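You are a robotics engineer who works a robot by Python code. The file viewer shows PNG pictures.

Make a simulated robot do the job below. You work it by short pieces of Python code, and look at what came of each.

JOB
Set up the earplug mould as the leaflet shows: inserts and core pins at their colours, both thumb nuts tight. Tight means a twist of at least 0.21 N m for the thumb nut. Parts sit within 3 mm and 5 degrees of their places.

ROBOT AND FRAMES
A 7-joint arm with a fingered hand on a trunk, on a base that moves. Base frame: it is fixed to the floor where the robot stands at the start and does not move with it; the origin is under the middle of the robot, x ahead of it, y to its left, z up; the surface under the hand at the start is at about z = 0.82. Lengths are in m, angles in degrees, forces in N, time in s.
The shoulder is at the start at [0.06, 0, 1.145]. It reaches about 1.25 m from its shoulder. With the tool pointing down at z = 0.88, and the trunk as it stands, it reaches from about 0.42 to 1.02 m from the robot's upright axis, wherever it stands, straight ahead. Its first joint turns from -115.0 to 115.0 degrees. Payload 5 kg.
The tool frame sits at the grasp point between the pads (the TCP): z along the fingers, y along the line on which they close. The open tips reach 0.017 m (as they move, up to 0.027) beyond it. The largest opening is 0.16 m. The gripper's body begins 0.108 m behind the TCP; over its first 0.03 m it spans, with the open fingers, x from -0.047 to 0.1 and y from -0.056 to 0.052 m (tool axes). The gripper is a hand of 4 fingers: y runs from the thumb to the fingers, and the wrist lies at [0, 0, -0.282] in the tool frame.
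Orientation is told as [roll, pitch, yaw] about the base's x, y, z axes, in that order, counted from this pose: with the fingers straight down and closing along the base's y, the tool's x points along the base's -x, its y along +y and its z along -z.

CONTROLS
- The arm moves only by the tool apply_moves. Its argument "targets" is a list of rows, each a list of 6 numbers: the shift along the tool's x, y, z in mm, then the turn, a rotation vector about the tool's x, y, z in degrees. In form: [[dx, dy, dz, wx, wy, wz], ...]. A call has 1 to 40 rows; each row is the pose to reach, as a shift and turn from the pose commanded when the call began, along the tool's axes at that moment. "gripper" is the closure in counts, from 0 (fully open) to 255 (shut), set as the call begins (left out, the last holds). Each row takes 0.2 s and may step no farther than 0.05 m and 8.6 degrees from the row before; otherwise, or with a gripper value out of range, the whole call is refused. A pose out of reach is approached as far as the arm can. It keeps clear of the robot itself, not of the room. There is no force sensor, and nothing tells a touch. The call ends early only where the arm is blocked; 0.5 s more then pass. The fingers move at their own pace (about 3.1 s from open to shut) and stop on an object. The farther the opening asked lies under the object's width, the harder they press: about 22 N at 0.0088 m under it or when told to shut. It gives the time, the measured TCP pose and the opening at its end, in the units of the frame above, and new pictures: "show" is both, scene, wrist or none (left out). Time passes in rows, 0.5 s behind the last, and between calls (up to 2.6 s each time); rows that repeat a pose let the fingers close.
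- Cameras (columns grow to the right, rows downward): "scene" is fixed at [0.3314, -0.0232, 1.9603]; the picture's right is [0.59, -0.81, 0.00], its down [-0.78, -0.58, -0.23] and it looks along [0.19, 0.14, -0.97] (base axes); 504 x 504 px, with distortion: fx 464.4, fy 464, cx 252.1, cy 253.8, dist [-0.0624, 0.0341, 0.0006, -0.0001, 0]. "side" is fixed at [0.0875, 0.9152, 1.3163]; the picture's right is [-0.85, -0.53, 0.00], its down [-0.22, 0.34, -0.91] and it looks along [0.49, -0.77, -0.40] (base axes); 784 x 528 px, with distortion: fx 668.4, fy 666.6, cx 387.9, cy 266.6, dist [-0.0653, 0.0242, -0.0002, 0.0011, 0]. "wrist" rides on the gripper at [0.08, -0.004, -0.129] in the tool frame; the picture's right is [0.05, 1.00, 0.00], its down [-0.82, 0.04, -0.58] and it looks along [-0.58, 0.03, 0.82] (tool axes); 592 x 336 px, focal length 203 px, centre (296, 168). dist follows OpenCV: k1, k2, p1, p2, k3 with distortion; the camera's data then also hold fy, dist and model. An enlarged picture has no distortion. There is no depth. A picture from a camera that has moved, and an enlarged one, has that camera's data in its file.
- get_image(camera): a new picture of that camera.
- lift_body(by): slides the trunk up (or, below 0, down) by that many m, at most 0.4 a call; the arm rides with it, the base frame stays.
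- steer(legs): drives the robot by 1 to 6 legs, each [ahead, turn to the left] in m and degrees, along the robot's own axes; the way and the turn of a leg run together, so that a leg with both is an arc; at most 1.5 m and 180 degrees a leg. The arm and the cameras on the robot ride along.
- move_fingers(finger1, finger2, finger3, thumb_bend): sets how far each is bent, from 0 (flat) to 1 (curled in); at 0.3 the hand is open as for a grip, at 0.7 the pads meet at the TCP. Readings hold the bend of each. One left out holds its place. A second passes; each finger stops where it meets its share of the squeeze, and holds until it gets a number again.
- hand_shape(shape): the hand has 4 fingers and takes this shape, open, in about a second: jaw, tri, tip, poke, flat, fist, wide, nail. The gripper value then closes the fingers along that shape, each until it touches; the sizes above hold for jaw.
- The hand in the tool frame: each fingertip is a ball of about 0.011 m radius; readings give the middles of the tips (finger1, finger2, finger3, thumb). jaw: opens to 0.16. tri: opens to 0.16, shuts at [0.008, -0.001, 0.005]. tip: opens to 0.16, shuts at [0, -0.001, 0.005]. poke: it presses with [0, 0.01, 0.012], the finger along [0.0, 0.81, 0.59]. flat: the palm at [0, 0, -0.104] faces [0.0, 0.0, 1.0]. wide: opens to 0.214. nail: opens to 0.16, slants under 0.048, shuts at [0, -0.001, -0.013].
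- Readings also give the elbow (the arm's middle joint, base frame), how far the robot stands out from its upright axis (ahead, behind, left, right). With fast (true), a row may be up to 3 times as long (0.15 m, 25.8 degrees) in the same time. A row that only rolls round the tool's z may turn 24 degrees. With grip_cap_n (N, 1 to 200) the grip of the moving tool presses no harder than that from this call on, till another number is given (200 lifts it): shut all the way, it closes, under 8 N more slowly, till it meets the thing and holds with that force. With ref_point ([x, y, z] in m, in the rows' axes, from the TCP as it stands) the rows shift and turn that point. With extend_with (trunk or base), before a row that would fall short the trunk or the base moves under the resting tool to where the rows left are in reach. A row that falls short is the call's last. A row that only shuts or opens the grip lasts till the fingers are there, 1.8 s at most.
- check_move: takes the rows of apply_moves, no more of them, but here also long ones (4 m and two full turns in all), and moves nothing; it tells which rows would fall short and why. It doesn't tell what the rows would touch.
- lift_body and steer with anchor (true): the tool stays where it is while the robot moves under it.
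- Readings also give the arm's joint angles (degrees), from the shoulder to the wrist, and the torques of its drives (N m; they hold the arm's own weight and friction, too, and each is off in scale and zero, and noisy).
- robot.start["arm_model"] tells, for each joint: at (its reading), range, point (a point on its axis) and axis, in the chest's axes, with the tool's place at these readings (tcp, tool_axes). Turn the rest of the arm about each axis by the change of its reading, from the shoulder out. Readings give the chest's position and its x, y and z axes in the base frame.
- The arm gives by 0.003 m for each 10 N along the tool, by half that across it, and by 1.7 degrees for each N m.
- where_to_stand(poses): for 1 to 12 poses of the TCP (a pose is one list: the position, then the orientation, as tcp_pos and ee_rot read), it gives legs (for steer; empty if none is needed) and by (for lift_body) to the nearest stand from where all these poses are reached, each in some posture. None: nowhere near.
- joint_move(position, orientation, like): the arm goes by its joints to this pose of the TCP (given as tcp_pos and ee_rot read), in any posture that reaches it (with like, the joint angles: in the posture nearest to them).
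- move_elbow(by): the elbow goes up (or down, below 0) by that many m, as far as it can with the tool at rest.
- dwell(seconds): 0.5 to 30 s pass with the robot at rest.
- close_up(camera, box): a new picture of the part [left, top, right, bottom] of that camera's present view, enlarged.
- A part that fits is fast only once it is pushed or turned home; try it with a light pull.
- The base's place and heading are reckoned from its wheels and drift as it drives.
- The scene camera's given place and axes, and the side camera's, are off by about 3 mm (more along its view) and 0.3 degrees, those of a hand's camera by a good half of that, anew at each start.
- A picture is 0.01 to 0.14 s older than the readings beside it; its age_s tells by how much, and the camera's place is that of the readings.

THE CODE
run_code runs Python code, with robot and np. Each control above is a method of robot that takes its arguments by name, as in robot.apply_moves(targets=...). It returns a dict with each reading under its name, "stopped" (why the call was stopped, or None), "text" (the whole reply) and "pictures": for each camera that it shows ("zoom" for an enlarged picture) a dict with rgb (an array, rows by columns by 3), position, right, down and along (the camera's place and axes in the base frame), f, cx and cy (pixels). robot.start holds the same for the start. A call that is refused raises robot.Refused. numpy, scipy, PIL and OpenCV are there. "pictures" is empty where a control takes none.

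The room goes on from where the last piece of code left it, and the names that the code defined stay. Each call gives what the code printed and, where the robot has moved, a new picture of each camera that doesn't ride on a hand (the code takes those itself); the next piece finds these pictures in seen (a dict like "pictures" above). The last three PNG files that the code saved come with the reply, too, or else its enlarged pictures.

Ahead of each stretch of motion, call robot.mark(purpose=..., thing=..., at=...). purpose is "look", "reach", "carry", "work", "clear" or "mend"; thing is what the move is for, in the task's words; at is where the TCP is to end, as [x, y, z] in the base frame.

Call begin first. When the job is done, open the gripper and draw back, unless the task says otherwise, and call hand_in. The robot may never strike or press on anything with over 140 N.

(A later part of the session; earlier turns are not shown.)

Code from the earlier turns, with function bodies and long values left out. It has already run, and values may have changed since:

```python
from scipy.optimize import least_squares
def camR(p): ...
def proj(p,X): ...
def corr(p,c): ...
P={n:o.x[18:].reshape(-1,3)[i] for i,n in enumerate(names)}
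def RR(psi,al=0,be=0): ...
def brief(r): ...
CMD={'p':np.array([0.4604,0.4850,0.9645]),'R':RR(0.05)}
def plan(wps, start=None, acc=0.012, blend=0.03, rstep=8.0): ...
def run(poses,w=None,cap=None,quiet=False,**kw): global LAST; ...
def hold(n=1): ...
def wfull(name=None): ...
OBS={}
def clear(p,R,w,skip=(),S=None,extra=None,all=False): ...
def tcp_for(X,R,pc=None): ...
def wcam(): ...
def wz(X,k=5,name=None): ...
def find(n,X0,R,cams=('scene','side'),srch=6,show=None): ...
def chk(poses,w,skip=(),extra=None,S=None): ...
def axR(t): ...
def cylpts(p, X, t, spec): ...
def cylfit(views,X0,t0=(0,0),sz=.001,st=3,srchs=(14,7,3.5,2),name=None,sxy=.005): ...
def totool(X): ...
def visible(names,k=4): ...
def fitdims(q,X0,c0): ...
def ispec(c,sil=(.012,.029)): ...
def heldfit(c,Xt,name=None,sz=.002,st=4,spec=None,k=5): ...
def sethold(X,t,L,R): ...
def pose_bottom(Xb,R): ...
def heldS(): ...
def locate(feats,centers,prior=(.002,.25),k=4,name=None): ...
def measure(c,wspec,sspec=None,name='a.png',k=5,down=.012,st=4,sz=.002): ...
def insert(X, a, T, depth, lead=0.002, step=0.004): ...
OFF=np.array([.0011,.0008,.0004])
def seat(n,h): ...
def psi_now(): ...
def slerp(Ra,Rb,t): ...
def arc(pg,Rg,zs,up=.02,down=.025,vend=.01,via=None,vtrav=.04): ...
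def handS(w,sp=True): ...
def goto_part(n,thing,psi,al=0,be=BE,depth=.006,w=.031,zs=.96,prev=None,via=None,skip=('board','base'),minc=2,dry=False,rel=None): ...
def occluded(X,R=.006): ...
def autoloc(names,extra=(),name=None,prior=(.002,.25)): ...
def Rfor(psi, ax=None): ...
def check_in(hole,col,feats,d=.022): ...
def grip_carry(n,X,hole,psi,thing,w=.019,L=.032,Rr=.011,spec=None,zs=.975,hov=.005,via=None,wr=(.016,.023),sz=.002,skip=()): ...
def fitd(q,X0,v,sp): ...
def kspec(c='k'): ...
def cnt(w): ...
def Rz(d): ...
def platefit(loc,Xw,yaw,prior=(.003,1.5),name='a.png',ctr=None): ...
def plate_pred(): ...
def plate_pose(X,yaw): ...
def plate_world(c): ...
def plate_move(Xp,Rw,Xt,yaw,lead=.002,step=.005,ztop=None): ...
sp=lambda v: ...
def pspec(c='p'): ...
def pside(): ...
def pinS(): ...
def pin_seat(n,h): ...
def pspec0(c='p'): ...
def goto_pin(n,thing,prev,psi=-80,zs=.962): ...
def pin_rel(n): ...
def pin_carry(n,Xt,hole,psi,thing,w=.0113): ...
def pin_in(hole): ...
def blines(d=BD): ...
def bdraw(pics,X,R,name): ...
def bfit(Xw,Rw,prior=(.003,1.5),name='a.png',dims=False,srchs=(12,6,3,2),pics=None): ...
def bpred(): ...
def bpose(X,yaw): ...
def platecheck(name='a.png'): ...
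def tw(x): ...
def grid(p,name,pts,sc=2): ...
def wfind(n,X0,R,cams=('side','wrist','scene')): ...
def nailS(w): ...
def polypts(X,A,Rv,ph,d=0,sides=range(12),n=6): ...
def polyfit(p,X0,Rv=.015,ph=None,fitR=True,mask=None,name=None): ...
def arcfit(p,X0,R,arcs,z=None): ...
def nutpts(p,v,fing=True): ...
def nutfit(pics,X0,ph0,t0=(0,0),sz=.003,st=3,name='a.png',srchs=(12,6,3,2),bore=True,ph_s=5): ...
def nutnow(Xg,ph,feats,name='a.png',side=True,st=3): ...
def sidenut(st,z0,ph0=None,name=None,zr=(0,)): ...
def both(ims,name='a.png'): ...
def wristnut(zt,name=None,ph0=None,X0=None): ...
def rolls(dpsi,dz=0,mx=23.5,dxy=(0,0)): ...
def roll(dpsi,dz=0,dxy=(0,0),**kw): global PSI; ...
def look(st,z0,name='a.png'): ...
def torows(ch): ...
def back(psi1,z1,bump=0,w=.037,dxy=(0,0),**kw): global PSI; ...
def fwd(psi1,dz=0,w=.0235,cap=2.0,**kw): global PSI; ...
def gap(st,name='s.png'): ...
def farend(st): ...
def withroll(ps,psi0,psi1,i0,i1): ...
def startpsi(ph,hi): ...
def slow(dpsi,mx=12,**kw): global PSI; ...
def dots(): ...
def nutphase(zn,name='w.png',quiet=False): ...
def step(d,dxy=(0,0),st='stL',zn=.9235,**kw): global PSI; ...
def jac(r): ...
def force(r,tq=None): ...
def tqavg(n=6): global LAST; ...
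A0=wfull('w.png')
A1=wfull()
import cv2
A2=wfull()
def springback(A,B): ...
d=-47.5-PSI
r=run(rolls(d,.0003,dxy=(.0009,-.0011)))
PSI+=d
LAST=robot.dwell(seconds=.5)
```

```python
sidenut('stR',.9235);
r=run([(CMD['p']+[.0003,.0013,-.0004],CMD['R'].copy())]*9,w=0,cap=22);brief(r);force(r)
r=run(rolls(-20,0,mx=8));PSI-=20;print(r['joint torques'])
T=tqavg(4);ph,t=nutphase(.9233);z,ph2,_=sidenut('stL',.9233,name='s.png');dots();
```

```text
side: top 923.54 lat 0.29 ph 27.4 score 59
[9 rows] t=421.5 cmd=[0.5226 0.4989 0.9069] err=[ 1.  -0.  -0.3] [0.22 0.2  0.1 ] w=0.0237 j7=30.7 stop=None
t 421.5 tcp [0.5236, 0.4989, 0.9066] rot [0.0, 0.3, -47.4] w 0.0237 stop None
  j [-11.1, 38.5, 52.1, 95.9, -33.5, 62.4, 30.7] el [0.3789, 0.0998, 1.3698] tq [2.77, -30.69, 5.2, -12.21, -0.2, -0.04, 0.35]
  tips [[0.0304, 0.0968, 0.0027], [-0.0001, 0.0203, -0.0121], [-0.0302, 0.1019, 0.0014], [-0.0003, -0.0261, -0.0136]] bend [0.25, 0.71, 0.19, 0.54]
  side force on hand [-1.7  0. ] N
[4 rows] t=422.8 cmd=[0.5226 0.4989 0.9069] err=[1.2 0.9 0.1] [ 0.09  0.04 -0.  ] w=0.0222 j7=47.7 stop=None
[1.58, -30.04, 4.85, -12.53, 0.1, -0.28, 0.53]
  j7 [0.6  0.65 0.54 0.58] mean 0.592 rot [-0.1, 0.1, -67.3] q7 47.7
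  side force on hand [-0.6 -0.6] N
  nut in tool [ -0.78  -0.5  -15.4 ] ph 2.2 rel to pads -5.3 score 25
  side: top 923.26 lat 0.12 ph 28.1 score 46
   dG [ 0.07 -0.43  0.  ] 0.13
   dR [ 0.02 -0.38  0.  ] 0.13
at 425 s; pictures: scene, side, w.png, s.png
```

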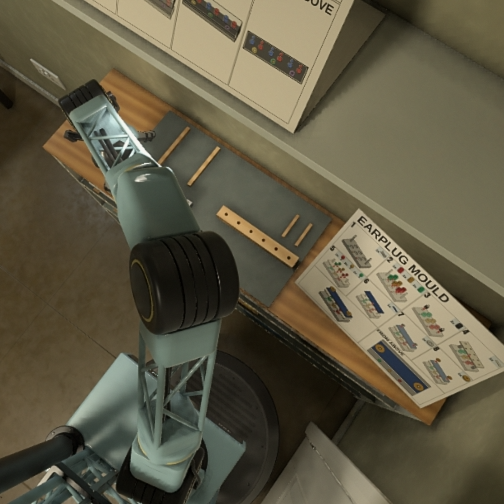

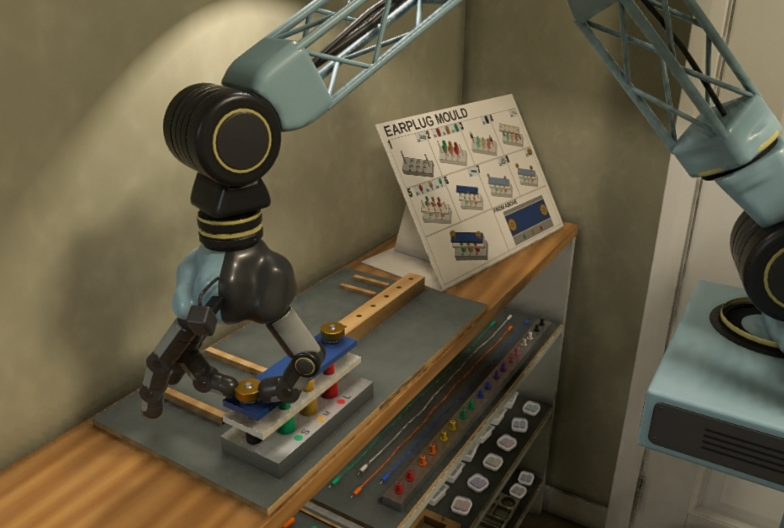

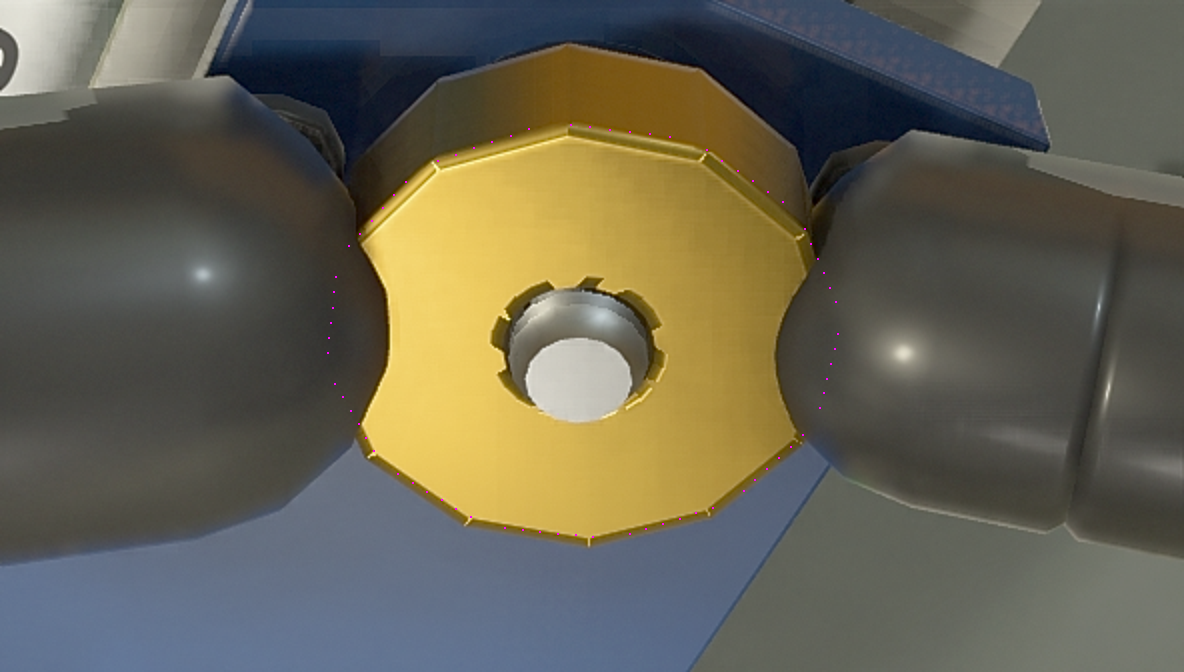

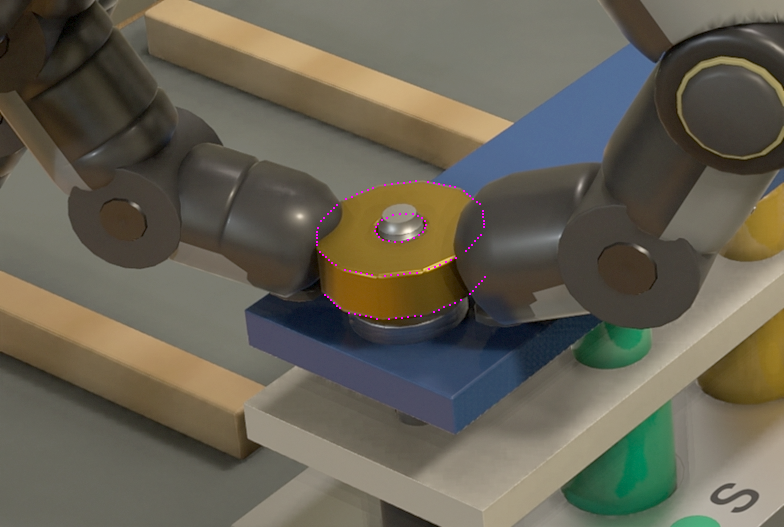

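```python
brief(LAST)
r=run(rolls(-14,0,mx=6));PSI-=14;print(r['joint torques'])
T=tqavg(4);brief(LAST);ph,t=nutphase(.9233);z,ph2,_=sidenut('stL',.9233,name='s.png');dots();
```

```text
t 424.8 tcp [0.5238, 0.4999, 0.907] rot [-0.1, 0.1, -67.3] w 0.0222 stop None
  j [-14.2, 36.4, 46.9, 95.9, -29.7, 60.8, 47.7] el [0.3623, 0.1067, 1.3824] tq [1.6, -31.42, 4.73, -12.77, 0.0, -0.04, 0.58]
  tips [[0.0302, 0.0933, 0.0042], [0.0002, 0.0198, -0.0122], [-0.03, 0.1017, 0.0025], [-0.0007, -0.0247, -0.015]] bend [0.27, 0.71, 0.19, 0.54]
[4 rows] t=425.9 cmd=[0.5226 0.4989 0.9069] err=[1.1 1.  0.1] [ 0.03 -0.2   0.4 ] w=0.0223 j7=60.1 stop=None
[2.7, -29.51, 4.53, -12.19, 0.19, 0.12, 0.81]
  j7 [0.49 0.75 0.54 0.69] mean 0.617 rot [0.2, 0.0, -81.0] q7 60.1
  side force on hand [-1.3  1.2] N
t 427.9 tcp [0.5238, 0.4998, 0.9069] rot [0.2, 0.0, -81.0] w 0.0223 stop None
  j [-15.8, 35.3, 44.3, 96.0, -27.9, 60.0, 60.1] el [0.3551, 0.1139, 1.3828] tq [3.66, -29.64, 3.99, -11.93, -0.26, 0.24, 0.69]
  tips [[0.0302, 0.0933, 0.0042], [0.0002, 0.0198, -0.0122], [-0.03, 0.1017, 0.0025], [-0.0007, -0.0247, -0.015]] bend [0.27, 0.71, 0.19, 0.54]
  nut in tool [ -1.15  -0.81 -15.4 ] ph 24.5 rel to pads 1.0 score 22
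  side: top 923.28 lat 0.09 ph 24.7 score 50
   dG [ 0.1  -0.44  0.  ] 0.17
   dR [ 0.01 -0.38  0.  ] 0.13
at 428 s; pictures: scene, side, w.png, s.png
```

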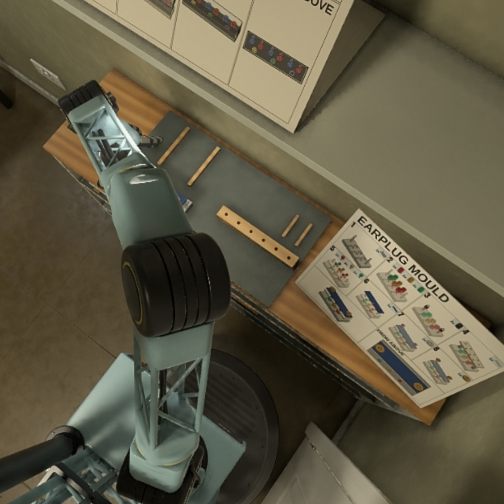

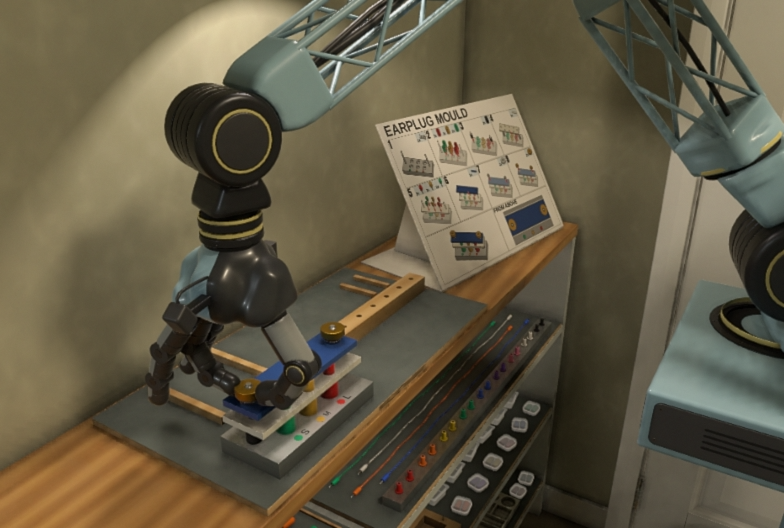

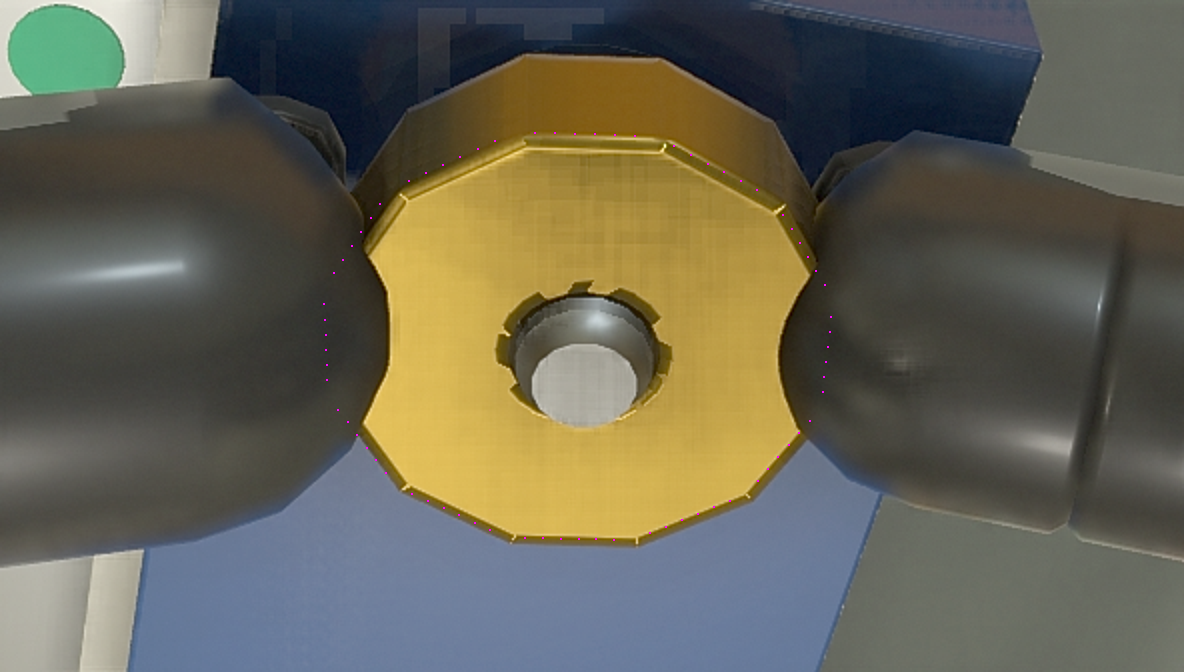

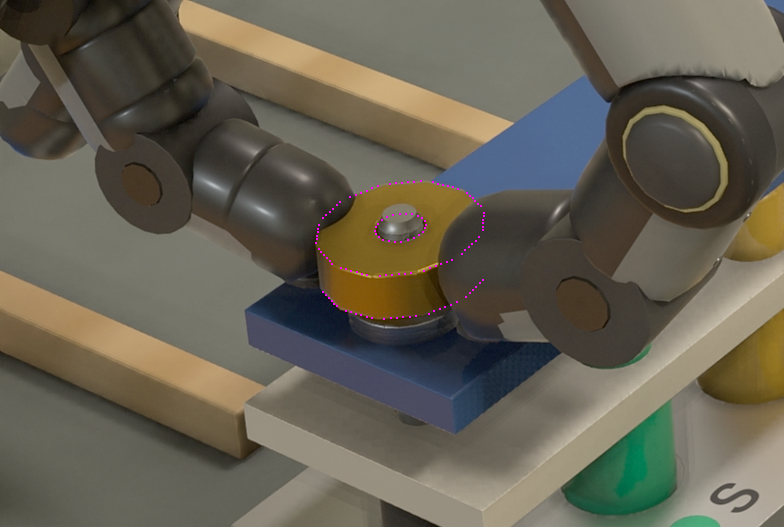

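```python
r=run(rolls(-16,0,mx=6,dxy=(-.0002,.0002)));PSI-=16;print(r['joint torques'])
T=tqavg(5);brief(LAST);ph,t=nutphase(.9233);z,ph2,_=sidenut('stL',.9233,name='s.png');dots();
```

```text
[4 rows] t=429.2 cmd=[0.5224 0.4991 0.9069] err=[ 2.  -0.2 -1.6] [-0.21 -0.07  0.4 ] w=0.0223 j7=73.8 stop=None
[0.32, -29.25, 3.99, -11.09, 0.7, 0.52, 0.84]
  j7 [0.57 0.74 0.77 0.84 0.7 ] mean 0.724 rot [0.1, -0.2, -97.1] q7 73.9
  side force on hand [ 1.2 -3.1] N
t 431.7 tcp [0.5244, 0.4992, 0.905] rot [0.1, -0.2, -97.1] w 0.0223 stop None
  j [-18.6, 34.0, 40.1, 95.9, -24.9, 59.3, 73.9] el [0.3418, 0.1209, 1.3862] tq [-0.78, -29.48, 4.32, -11.7, 0.5, -0.43, 0.7]
  tips [[0.0302, 0.0933, 0.0042], [0.0002, 0.0198, -0.0122], [-0.03, 0.1017, 0.0025], [-0.0007, -0.0247, -0.015]] bend [0.27, 0.71, 0.19, 0.54]
  nut in tool [ -1.17  -0.29 -15.4 ] ph 11.2 rel to pads 3.7 score 11
  side: top 923.25 lat 0.07 ph 11.6 score 50
   dG [ 0.08 -0.38  0.  ] 0.13
   dR [-0.04 -0.32  0.  ] 0.12
at 432 s; pictures: scene, side, w.png, s.png
```

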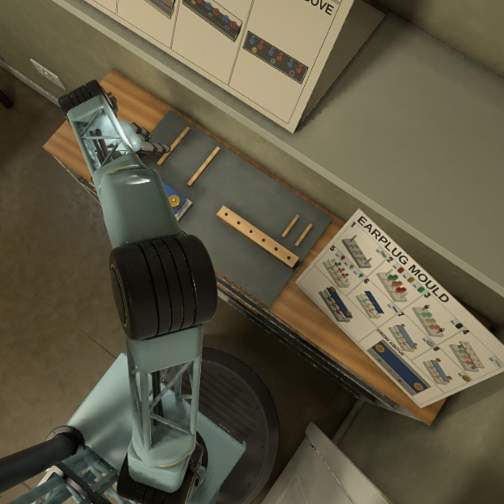

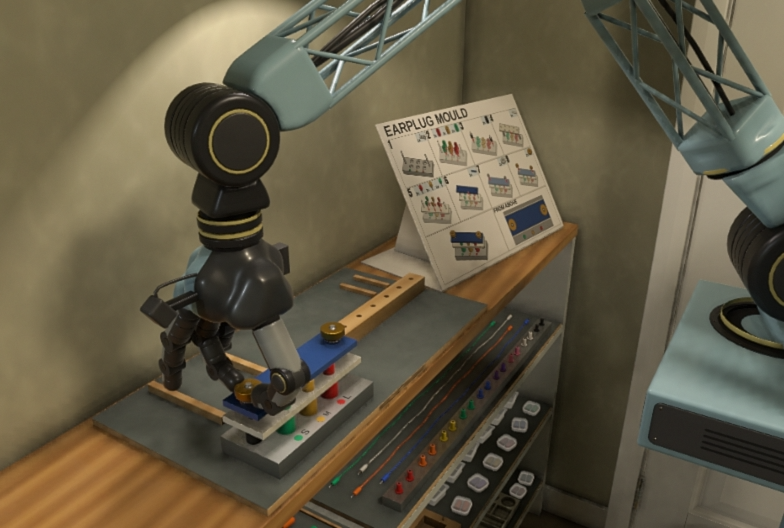

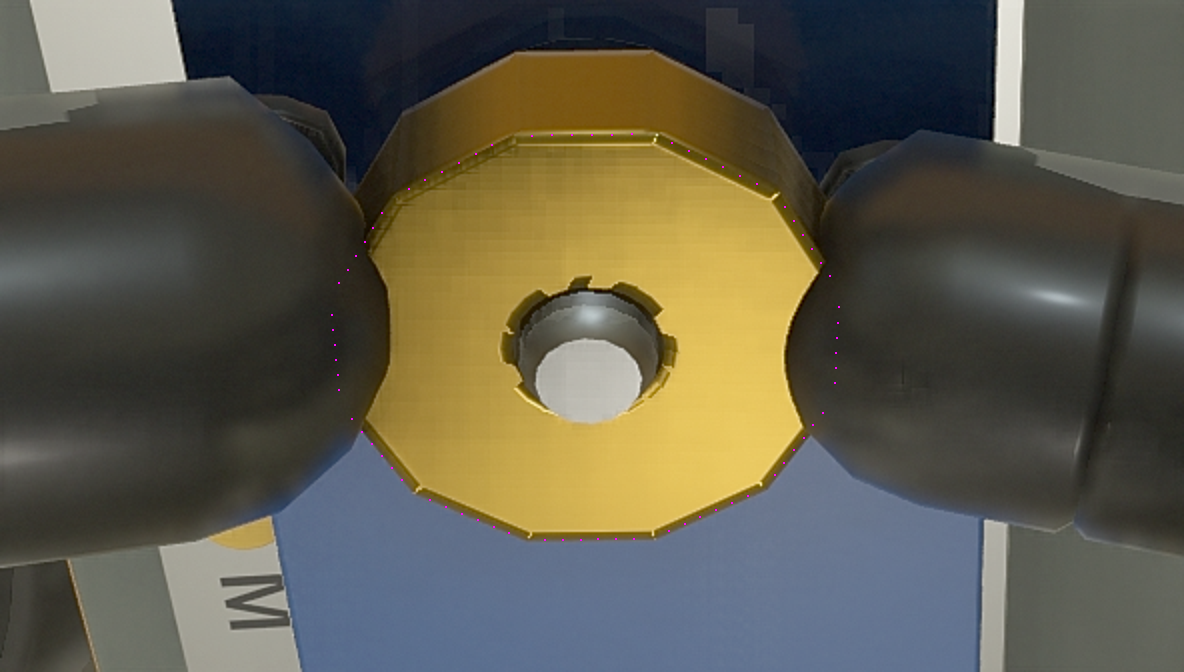

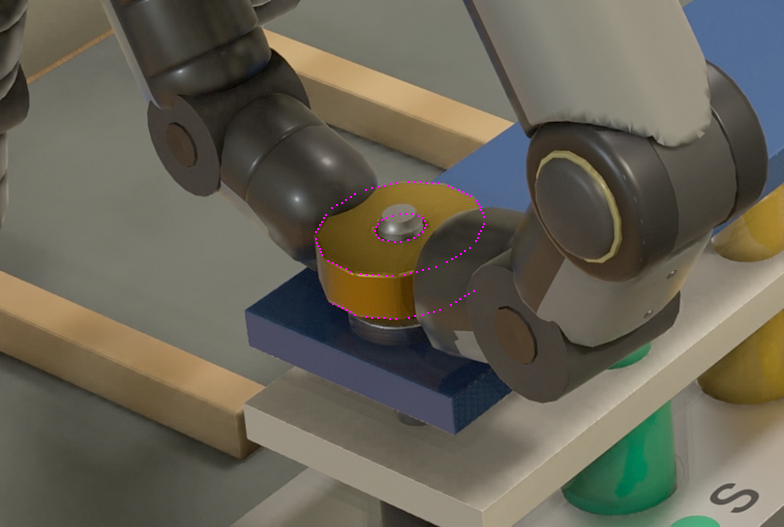

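```python
A1=wfull()
robot.mark(purpose='clear',thing='thumb nut',at=list(CMD['p']+[0,0,.018]))
r=run(hold(1)*4,w=.039);brief(r);A2=wfull();springback(A1,A2)
z,phL,_=sidenut('stL',.9233)
OBS['n2']=('c',np.r_[P['stL'][:2],.9235],.015,.9095)
p0=CMD['p'].copy();R_=CMD['R'].copy();Rg=RR(-80);pg=np.array([.5225,.3497,.9075])
ps=plan([(p0+[0,-.004,.022],R_,.01,.012),(pg+[0,.004,.022],Rg,.03,.012),(pg,Rg,.007)],acc=.007)
print([clear(p+OFF,R,0,S=nailS(.039)) for p,R in ps])
robot.mark(purpose='reach',thing='thumb nut',at=list(pg))
r=run(ps+ps[-1:]);PSI=-80;brief(r);ph,t=nutphase(.9235);z,ph2,_=sidenut('stR',.9235,name='s.png');
```

```text
[4 rows] t=433.7 cmd=[0.5224 0.4991 0.9069] err=[ 1.1  0.3 -0.5] [-0.28  0.14 -0.2 ] w=0.0399 j7=74.4 stop=None
t 433.7 tcp [0.5235, 0.4994, 0.9064] rot [-0.1, -0.3, -97.7] w 0.0399 stop None
  j [-18.7, 34.0, 40.0, 95.9, -24.8, 59.4, 74.4] el [0.341, 0.1264, 1.3919] tq [1.14, -29.73, 3.58, -11.6, 0.05, 0.14, 0.38]
  tips [[0.0299, 0.124, -0.0143], [0.0006, 0.03, -0.0118], [-0.0301, 0.1236, -0.0132], [-0.0001, -0.0327, -0.0136]] bend [0.02, 0.65, 0.02, 0.5]
  n 154 60 shift [-0.27  0.53  0.68] rot [-0.028  0.065 -0.51 ] res 0.233 => Nm 0.3
  side: top 923.36 lat -0.05 ph 13.1 score 68
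[(3.7, 'n2'), (5.7, 'n2'), (10.8, 'n2'), (14.2, 'n2'), (22.0, 'n2'), (24.0, 'blue'), (24.1, 'blue'), (24.2, 'blue'), (20.2, 'n1'), (14.3, 'n1'), (12.0, 'n1'), (8.4, 'n1'), (4.6, 'n1'), (3.1, 'n1'), (2.4, 'blue')]
[16 rows] t=437.3 cmd=[0.5225 0.3497 0.9075] err=[ 1.5 -0.3  0.3] [ 0.12 -0.08 -0.  ] w=0.0399 j7=47.5 stop=None
t 437.3 tcp [0.524, 0.3494, 0.9078] rot [0.1, 0.1, -80.0] w 0.0399 stop None
  j [1.0, 25.0, 47.1, 111.7, -22.8, 52.9, 47.5] el [0.2987, 0.028, 1.4364] tq [0.76, -23.02, 3.65, -11.96, -0.16, -0.2, 0.49]
  tips [[0.0301, 0.1223, -0.0133], [0.0006, 0.03, -0.0118], [-0.0298, 0.1232, -0.0128], [-0.0001, -0.0327, -0.0136]] bend [0.02, 0.65, 0.02, 0.5]
  nut in tool [  0.47   0.92 -15.  ] ph 28.3 rel to pads 3.3 score 33
  side: top 923.50 lat 0.30 ph 29.9 score 64
at 440 s; pictures: scene, side, w.png, s.png
```

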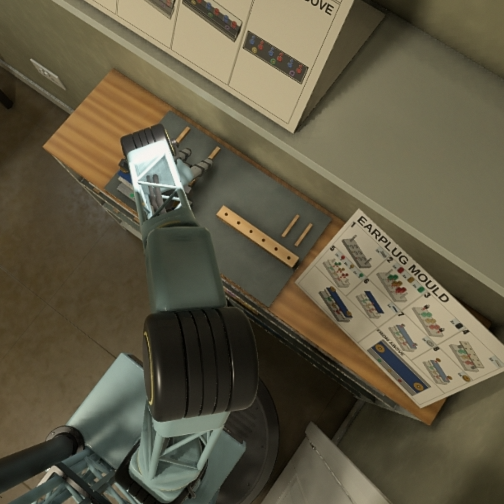

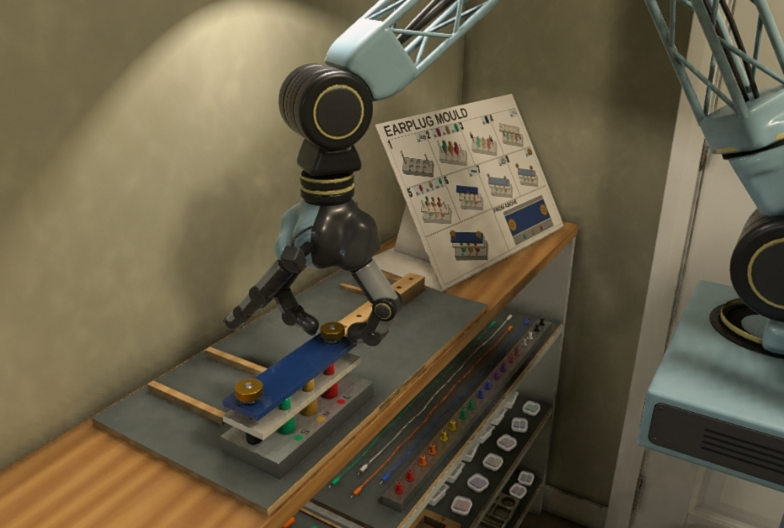

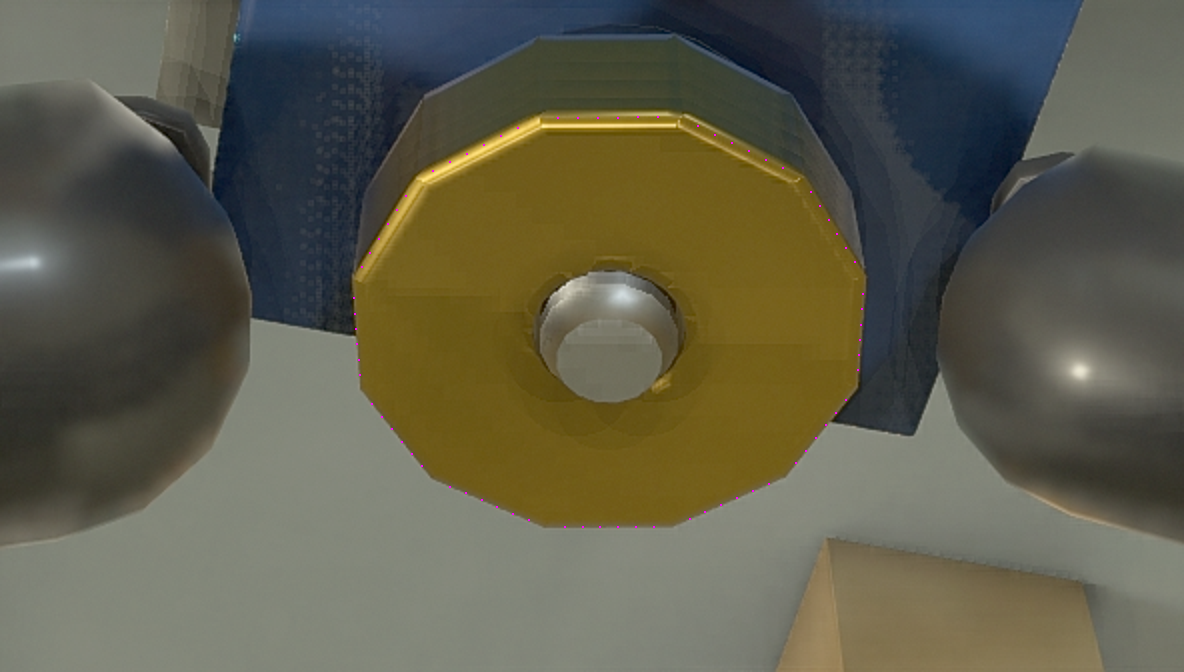

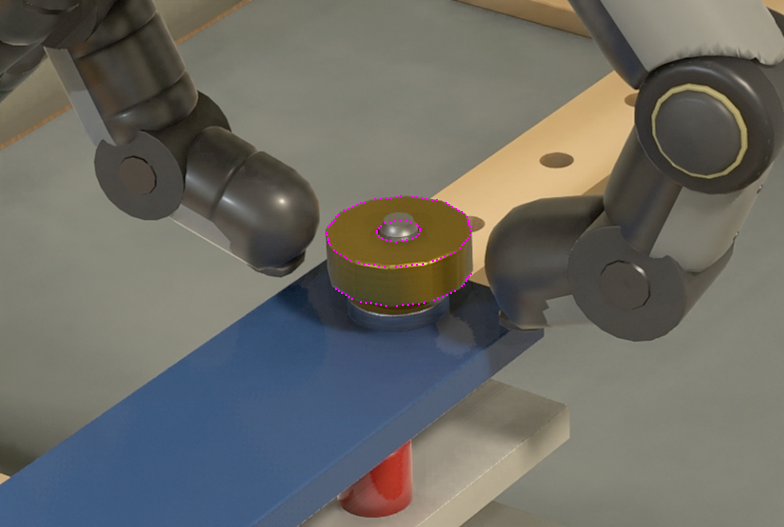

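```python
robot.mark(purpose='work',thing='thumb nut',at=list(CMD['p']+[.0012,.0005,-.0006]))
q=(CMD['p']+[.0012,.0005,-.0006],CMD['R'].copy())
r=run([q]*13,w=0,cap=22);brief(r);force(r)
r=run(rolls(-40,0,mx=10));PSI-=40;print(r['joint torques'])
T=tqavg(3);ph,t=nutphase(.9234);z,ph2,_=sidenut('stR',.9234,name='s.png');dots();
```

```text
[13 rows] t=442.8 cmd=[0.5237 0.3502 0.9069] err=[ 0.4 -0.9 -1.1] [ 0.21 -0.06  0.3 ] w=0.0228 j7=47.4 stop=None
t 442.8 tcp [0.5241, 0.3493, 0.9058] rot [0.1, 0.2, -79.7] w 0.0228 stop None
  j [0.9, 25.1, 47.0, 111.6, -23.0, 52.8, 47.4] el [0.2983, 0.0291, 1.4326] tq [2.1, -23.41, 2.84, -12.07, 0.06, 0.0, 0.53]
  tips [[0.03, 0.0956, 0.0042], [0.0004, 0.0211, -0.0115], [-0.0295, 0.0969, 0.0036], [-0.0007, -0.0248, -0.0139]] bend [0.25, 0.71, 0.25, 0.54]
  side force on hand [-0.7 -0. ] N
[5 rows] t=444.2 cmd=[0.5237 0.3502 0.9069] err=[ 0.4 -1.3 -1.5] [-0.12  0.19 -0.  ] w=0.0228 j7=82.2 stop=None
[2.31, -24.25, 2.64, -12.07, 0.08, -0.27, 0.59]
  j7 [0.56 0.58 0.6 ] mean 0.58 rot [0.0, -0.2, -119.8] q7 82.1
  side force on hand [-0.6 -1.5] N
  nut in tool [ -0.83   0.13 -15.5 ] ph 20.8 rel to pads 5.8 score 27
  side: top 923.34 lat 0.33 ph 21.2 score 43
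   dG [ 0.08 -0.21  0.  ] 0.13
   dR [-0.1  -0.17  0.  ] 0.12
at 446 s; pictures: scene, side, w.png, s.png
```

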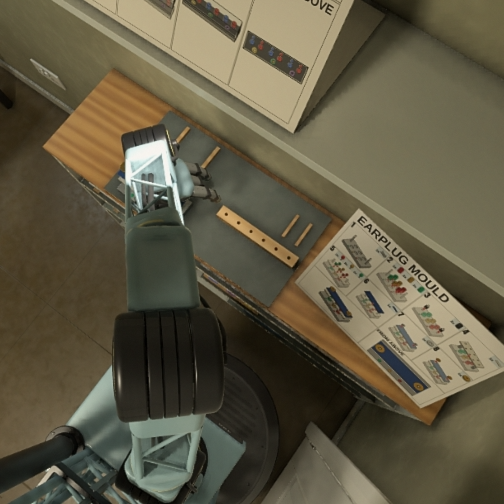

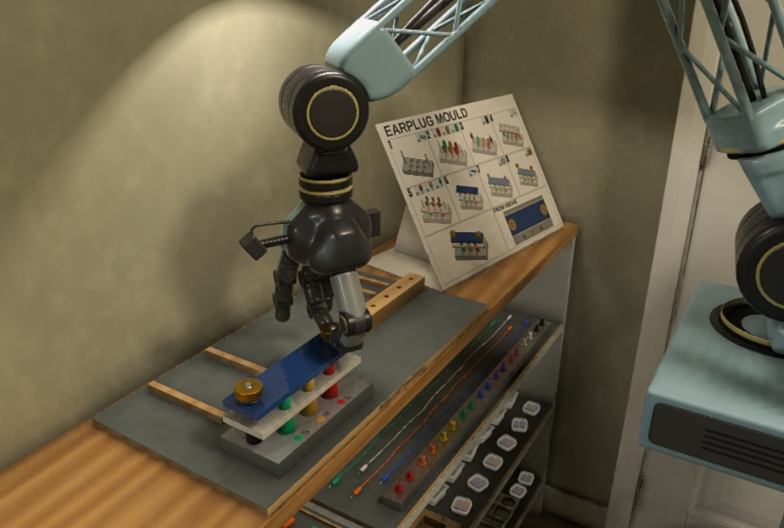

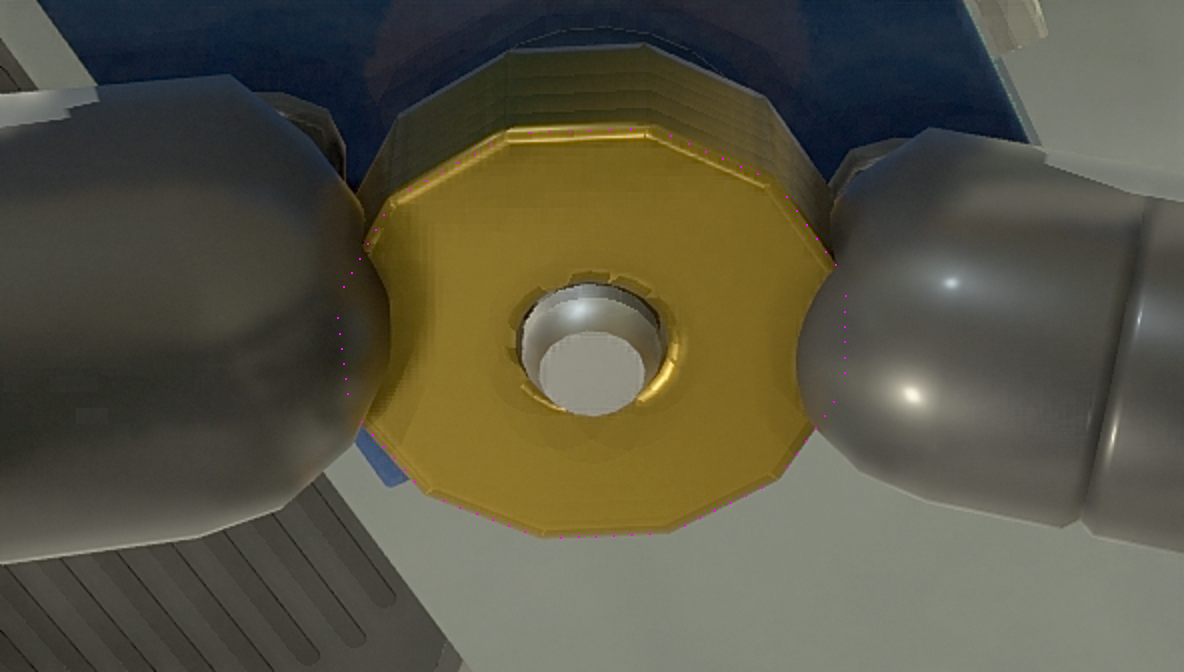

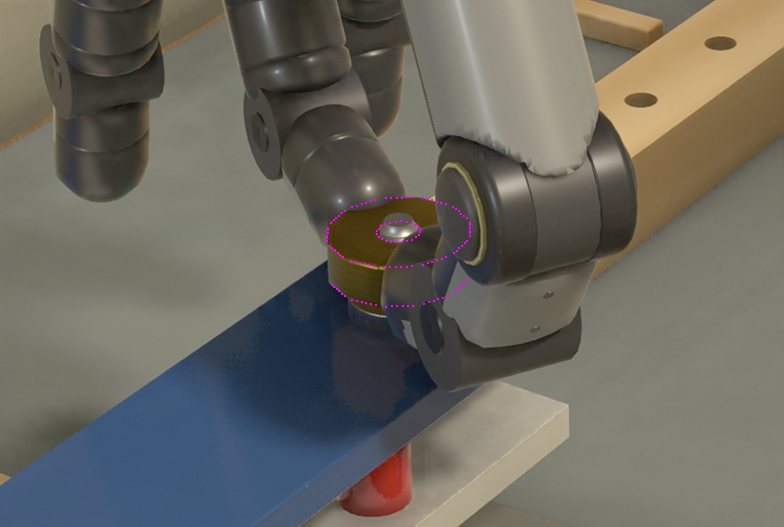

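```python
r=run(rolls(-22,0,mx=7));PSI-=22;print(r['joint torques'])
T=tqavg(5);ph,t=nutphase(.9233);z,ph2,_=sidenut('stR',.9233,name='s.png');dots();
```

```text
[4 rows] t=446.9 cmd=[0.5237 0.3502 0.9069] err=[ 0.8 -0.2  0.4] [-0.06  0.08  0.1 ] w=0.0228 j7=102.0 stop=None
[1.0, -24.26, 2.07, -11.03, 0.19, -0.38, 0.54]
  j7 [0.38 0.55 0.55 0.46 0.58] mean 0.504 rot [0.0, -0.1, -141.8] q7 102.0
  side force on hand [-0.7 -1. ] N
  nut in tool [ -1.1    0.13 -15.4 ] ph 26.1 rel to pads 3.1 score 34
  side: top 923.20 lat -1.66 ph 16.7 score 18
   dG [ 0.19 -0.23  0.  ] 0.12
   dR [-0.04 -0.19  0.  ] 0.11
at 449 s; pictures: scene, side, w.png, s.png
```

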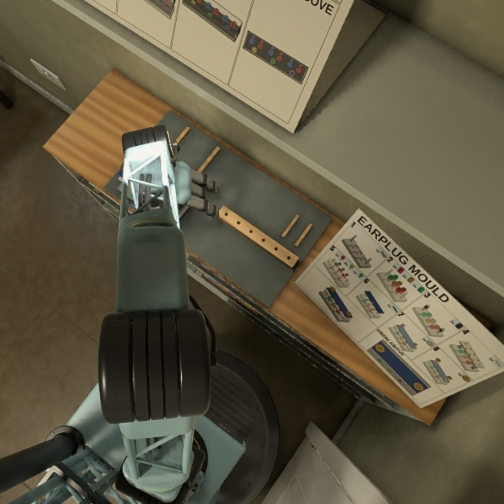

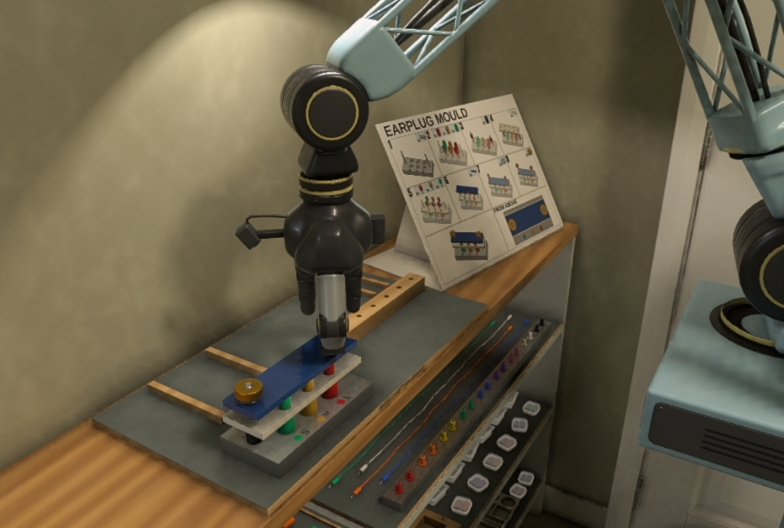

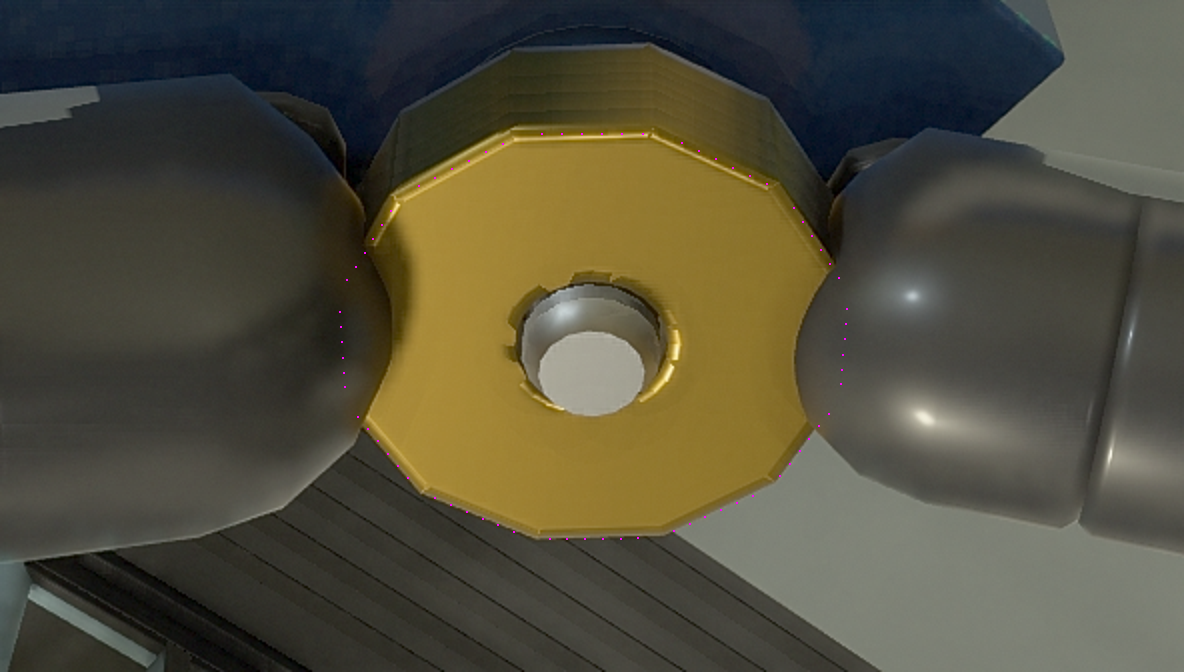

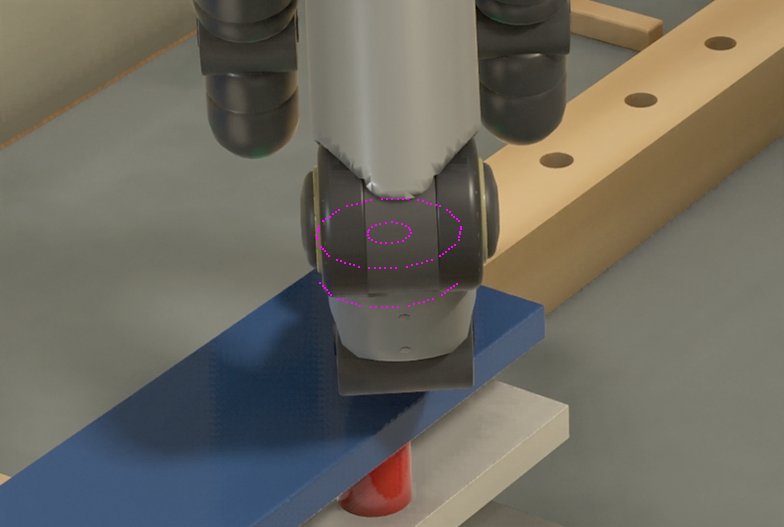

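```python
r=run(rolls(-40,0,mx=10));PSI-=40;print(r['joint torques'])
T=tqavg(4);ph,t=nutphase(.9232);z,ph2,_=sidenut('stR',.9232,name='s.png');dots();sidenut('stL',.9233);farend('stL');
```

```text
[5 rows] t=450.8 cmd=[0.5237 0.3502 0.9069] err=[ 1.1 -0.2  0.5] [ 0.2  -0.11  0.4 ] w=0.0226 j7=138.3 stop=None
[1.74, -24.85, 1.77, -13.76, 0.39, -0.86, 0.65]
  j7 [0.74 0.5  0.7  0.64] mean 0.645 rot [-0.2, 0.1, 178.4] q7 138.3
  side force on hand [-1.7 -2.4] N
  nut in tool [ -1.28  -0.59 -15.3 ] ph 21.2 rel to pads 8.2 score 20
  side: top 923.13 lat 0.23 ph 22.0 score 47
   dG [ 0.24 -0.16  0.  ] 0.12
   dR [-0.01 -0.12  0.  ] 0.12
  side: top 923.36 lat -0.19 ph 12.9 score 74
  washer w2 top 909.18
at 453 s; pictures: scene, side, w.png, s.png
```

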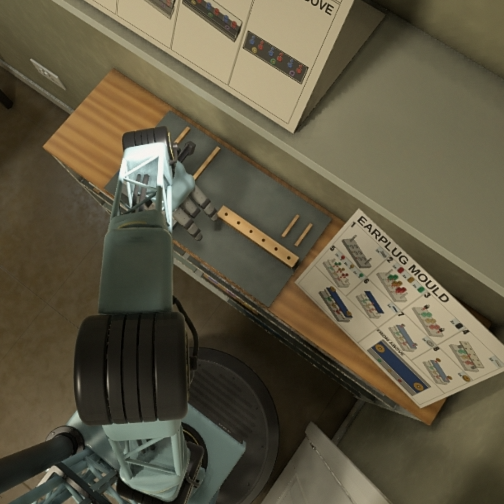

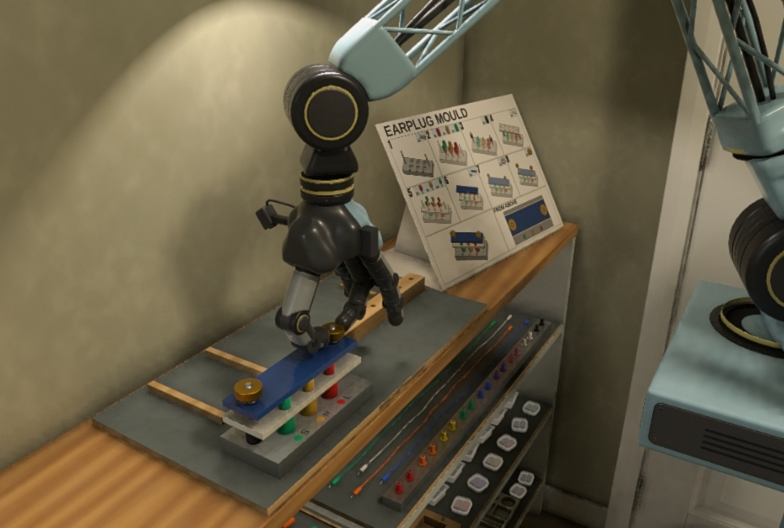

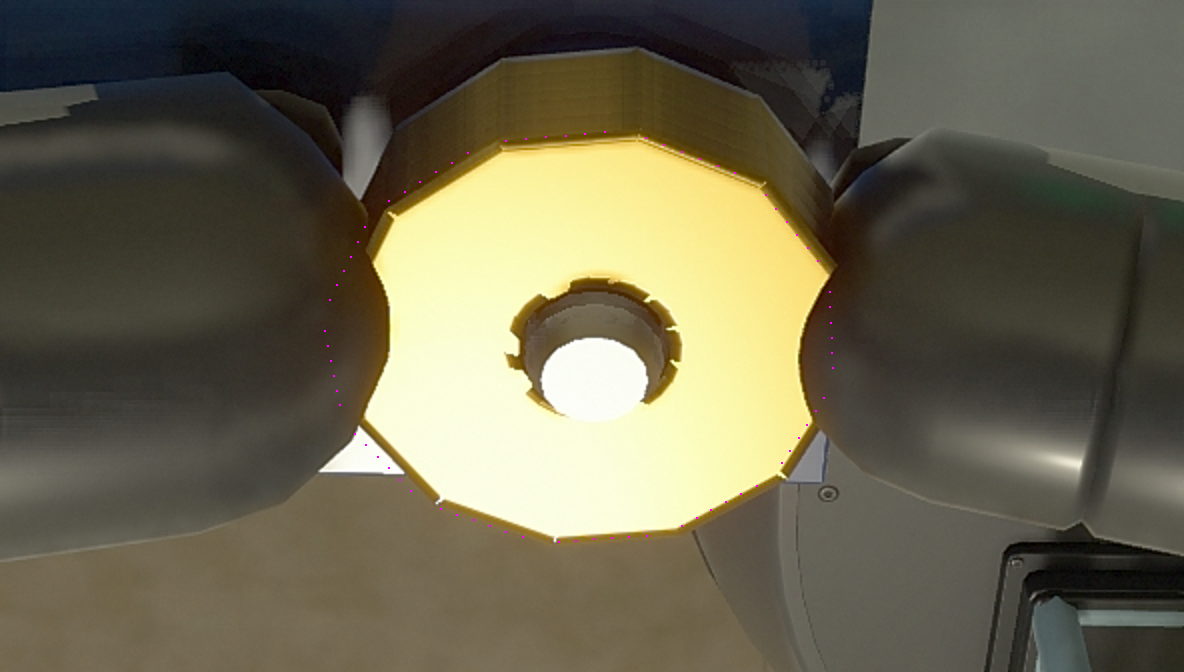

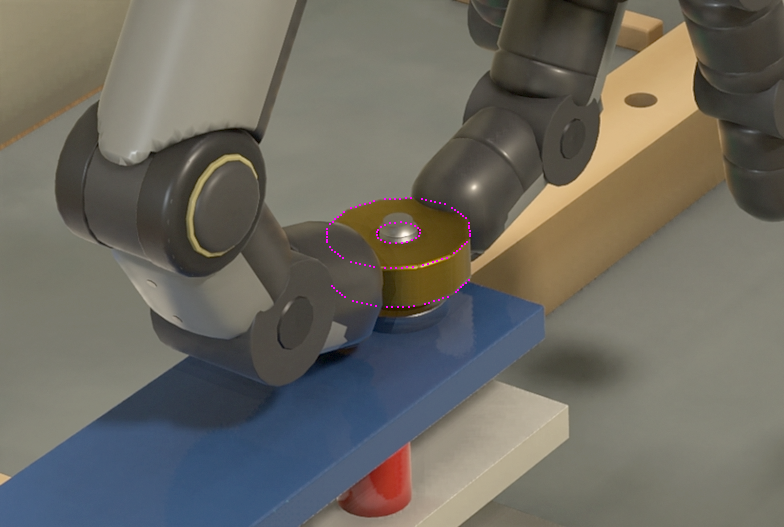

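```python
r=run(rolls(-16,0,mx=6,dxy=(-.0002,-.0003)));PSI-=16;print(r['joint torques'])
T=tqavg(5);brief(LAST);ph,t=nutphase(.9231);z,ph2,_=sidenut('stR',.9231,name='s.png');dots();
```

```text
[4 rows] t=453.9 cmd=[0.5235 0.3499 0.9069] err=[ 1.3 -0.3  0.6] [0.  0.  0.8] w=0.0226 j7=152.4 stop=None
[1.02, -23.95, 1.11, -12.18, 0.41, -0.24, 0.46]
  j7 [0.7  0.61 0.72 0.67 0.8 ] mean 0.7 rot [0.0, 0.0, 162.2] q7 152.8
  side force on hand [-0.4 -1.1] N
t 456.4 tcp [0.5247, 0.3496, 0.9075] rot [0.0, 0.0, 162.2] w 0.0226 stop None
  j [-19.6, 19.8, 20.9, 111.6, -9.1, 50.1, 152.8] el [0.2494, 0.085, 1.4515] tq [1.61, -24.09, -0.05, -12.67, 0.26, -0.2, 0.8]
  tips [[0.0307, 0.0941, 0.0051], [0.0004, 0.0211, -0.0115], [-0.0297, 0.0938, 0.0051], [0.0001, -0.024, -0.0144]] bend [0.27, 0.71, 0.27, 0.54]
  nut in tool [ -1.03   0.4  -15.2 ] ph 7.9 rel to pads 10.9 score 21
  side: top 923.06 lat 0.26 ph 8.7 score 47
   dG [ 0.27 -0.1   0.  ] 0.12
   dR [-0.01 -0.06  0.  ] 0.12
at 456 s; pictures: scene, side, w.png, s.png
```

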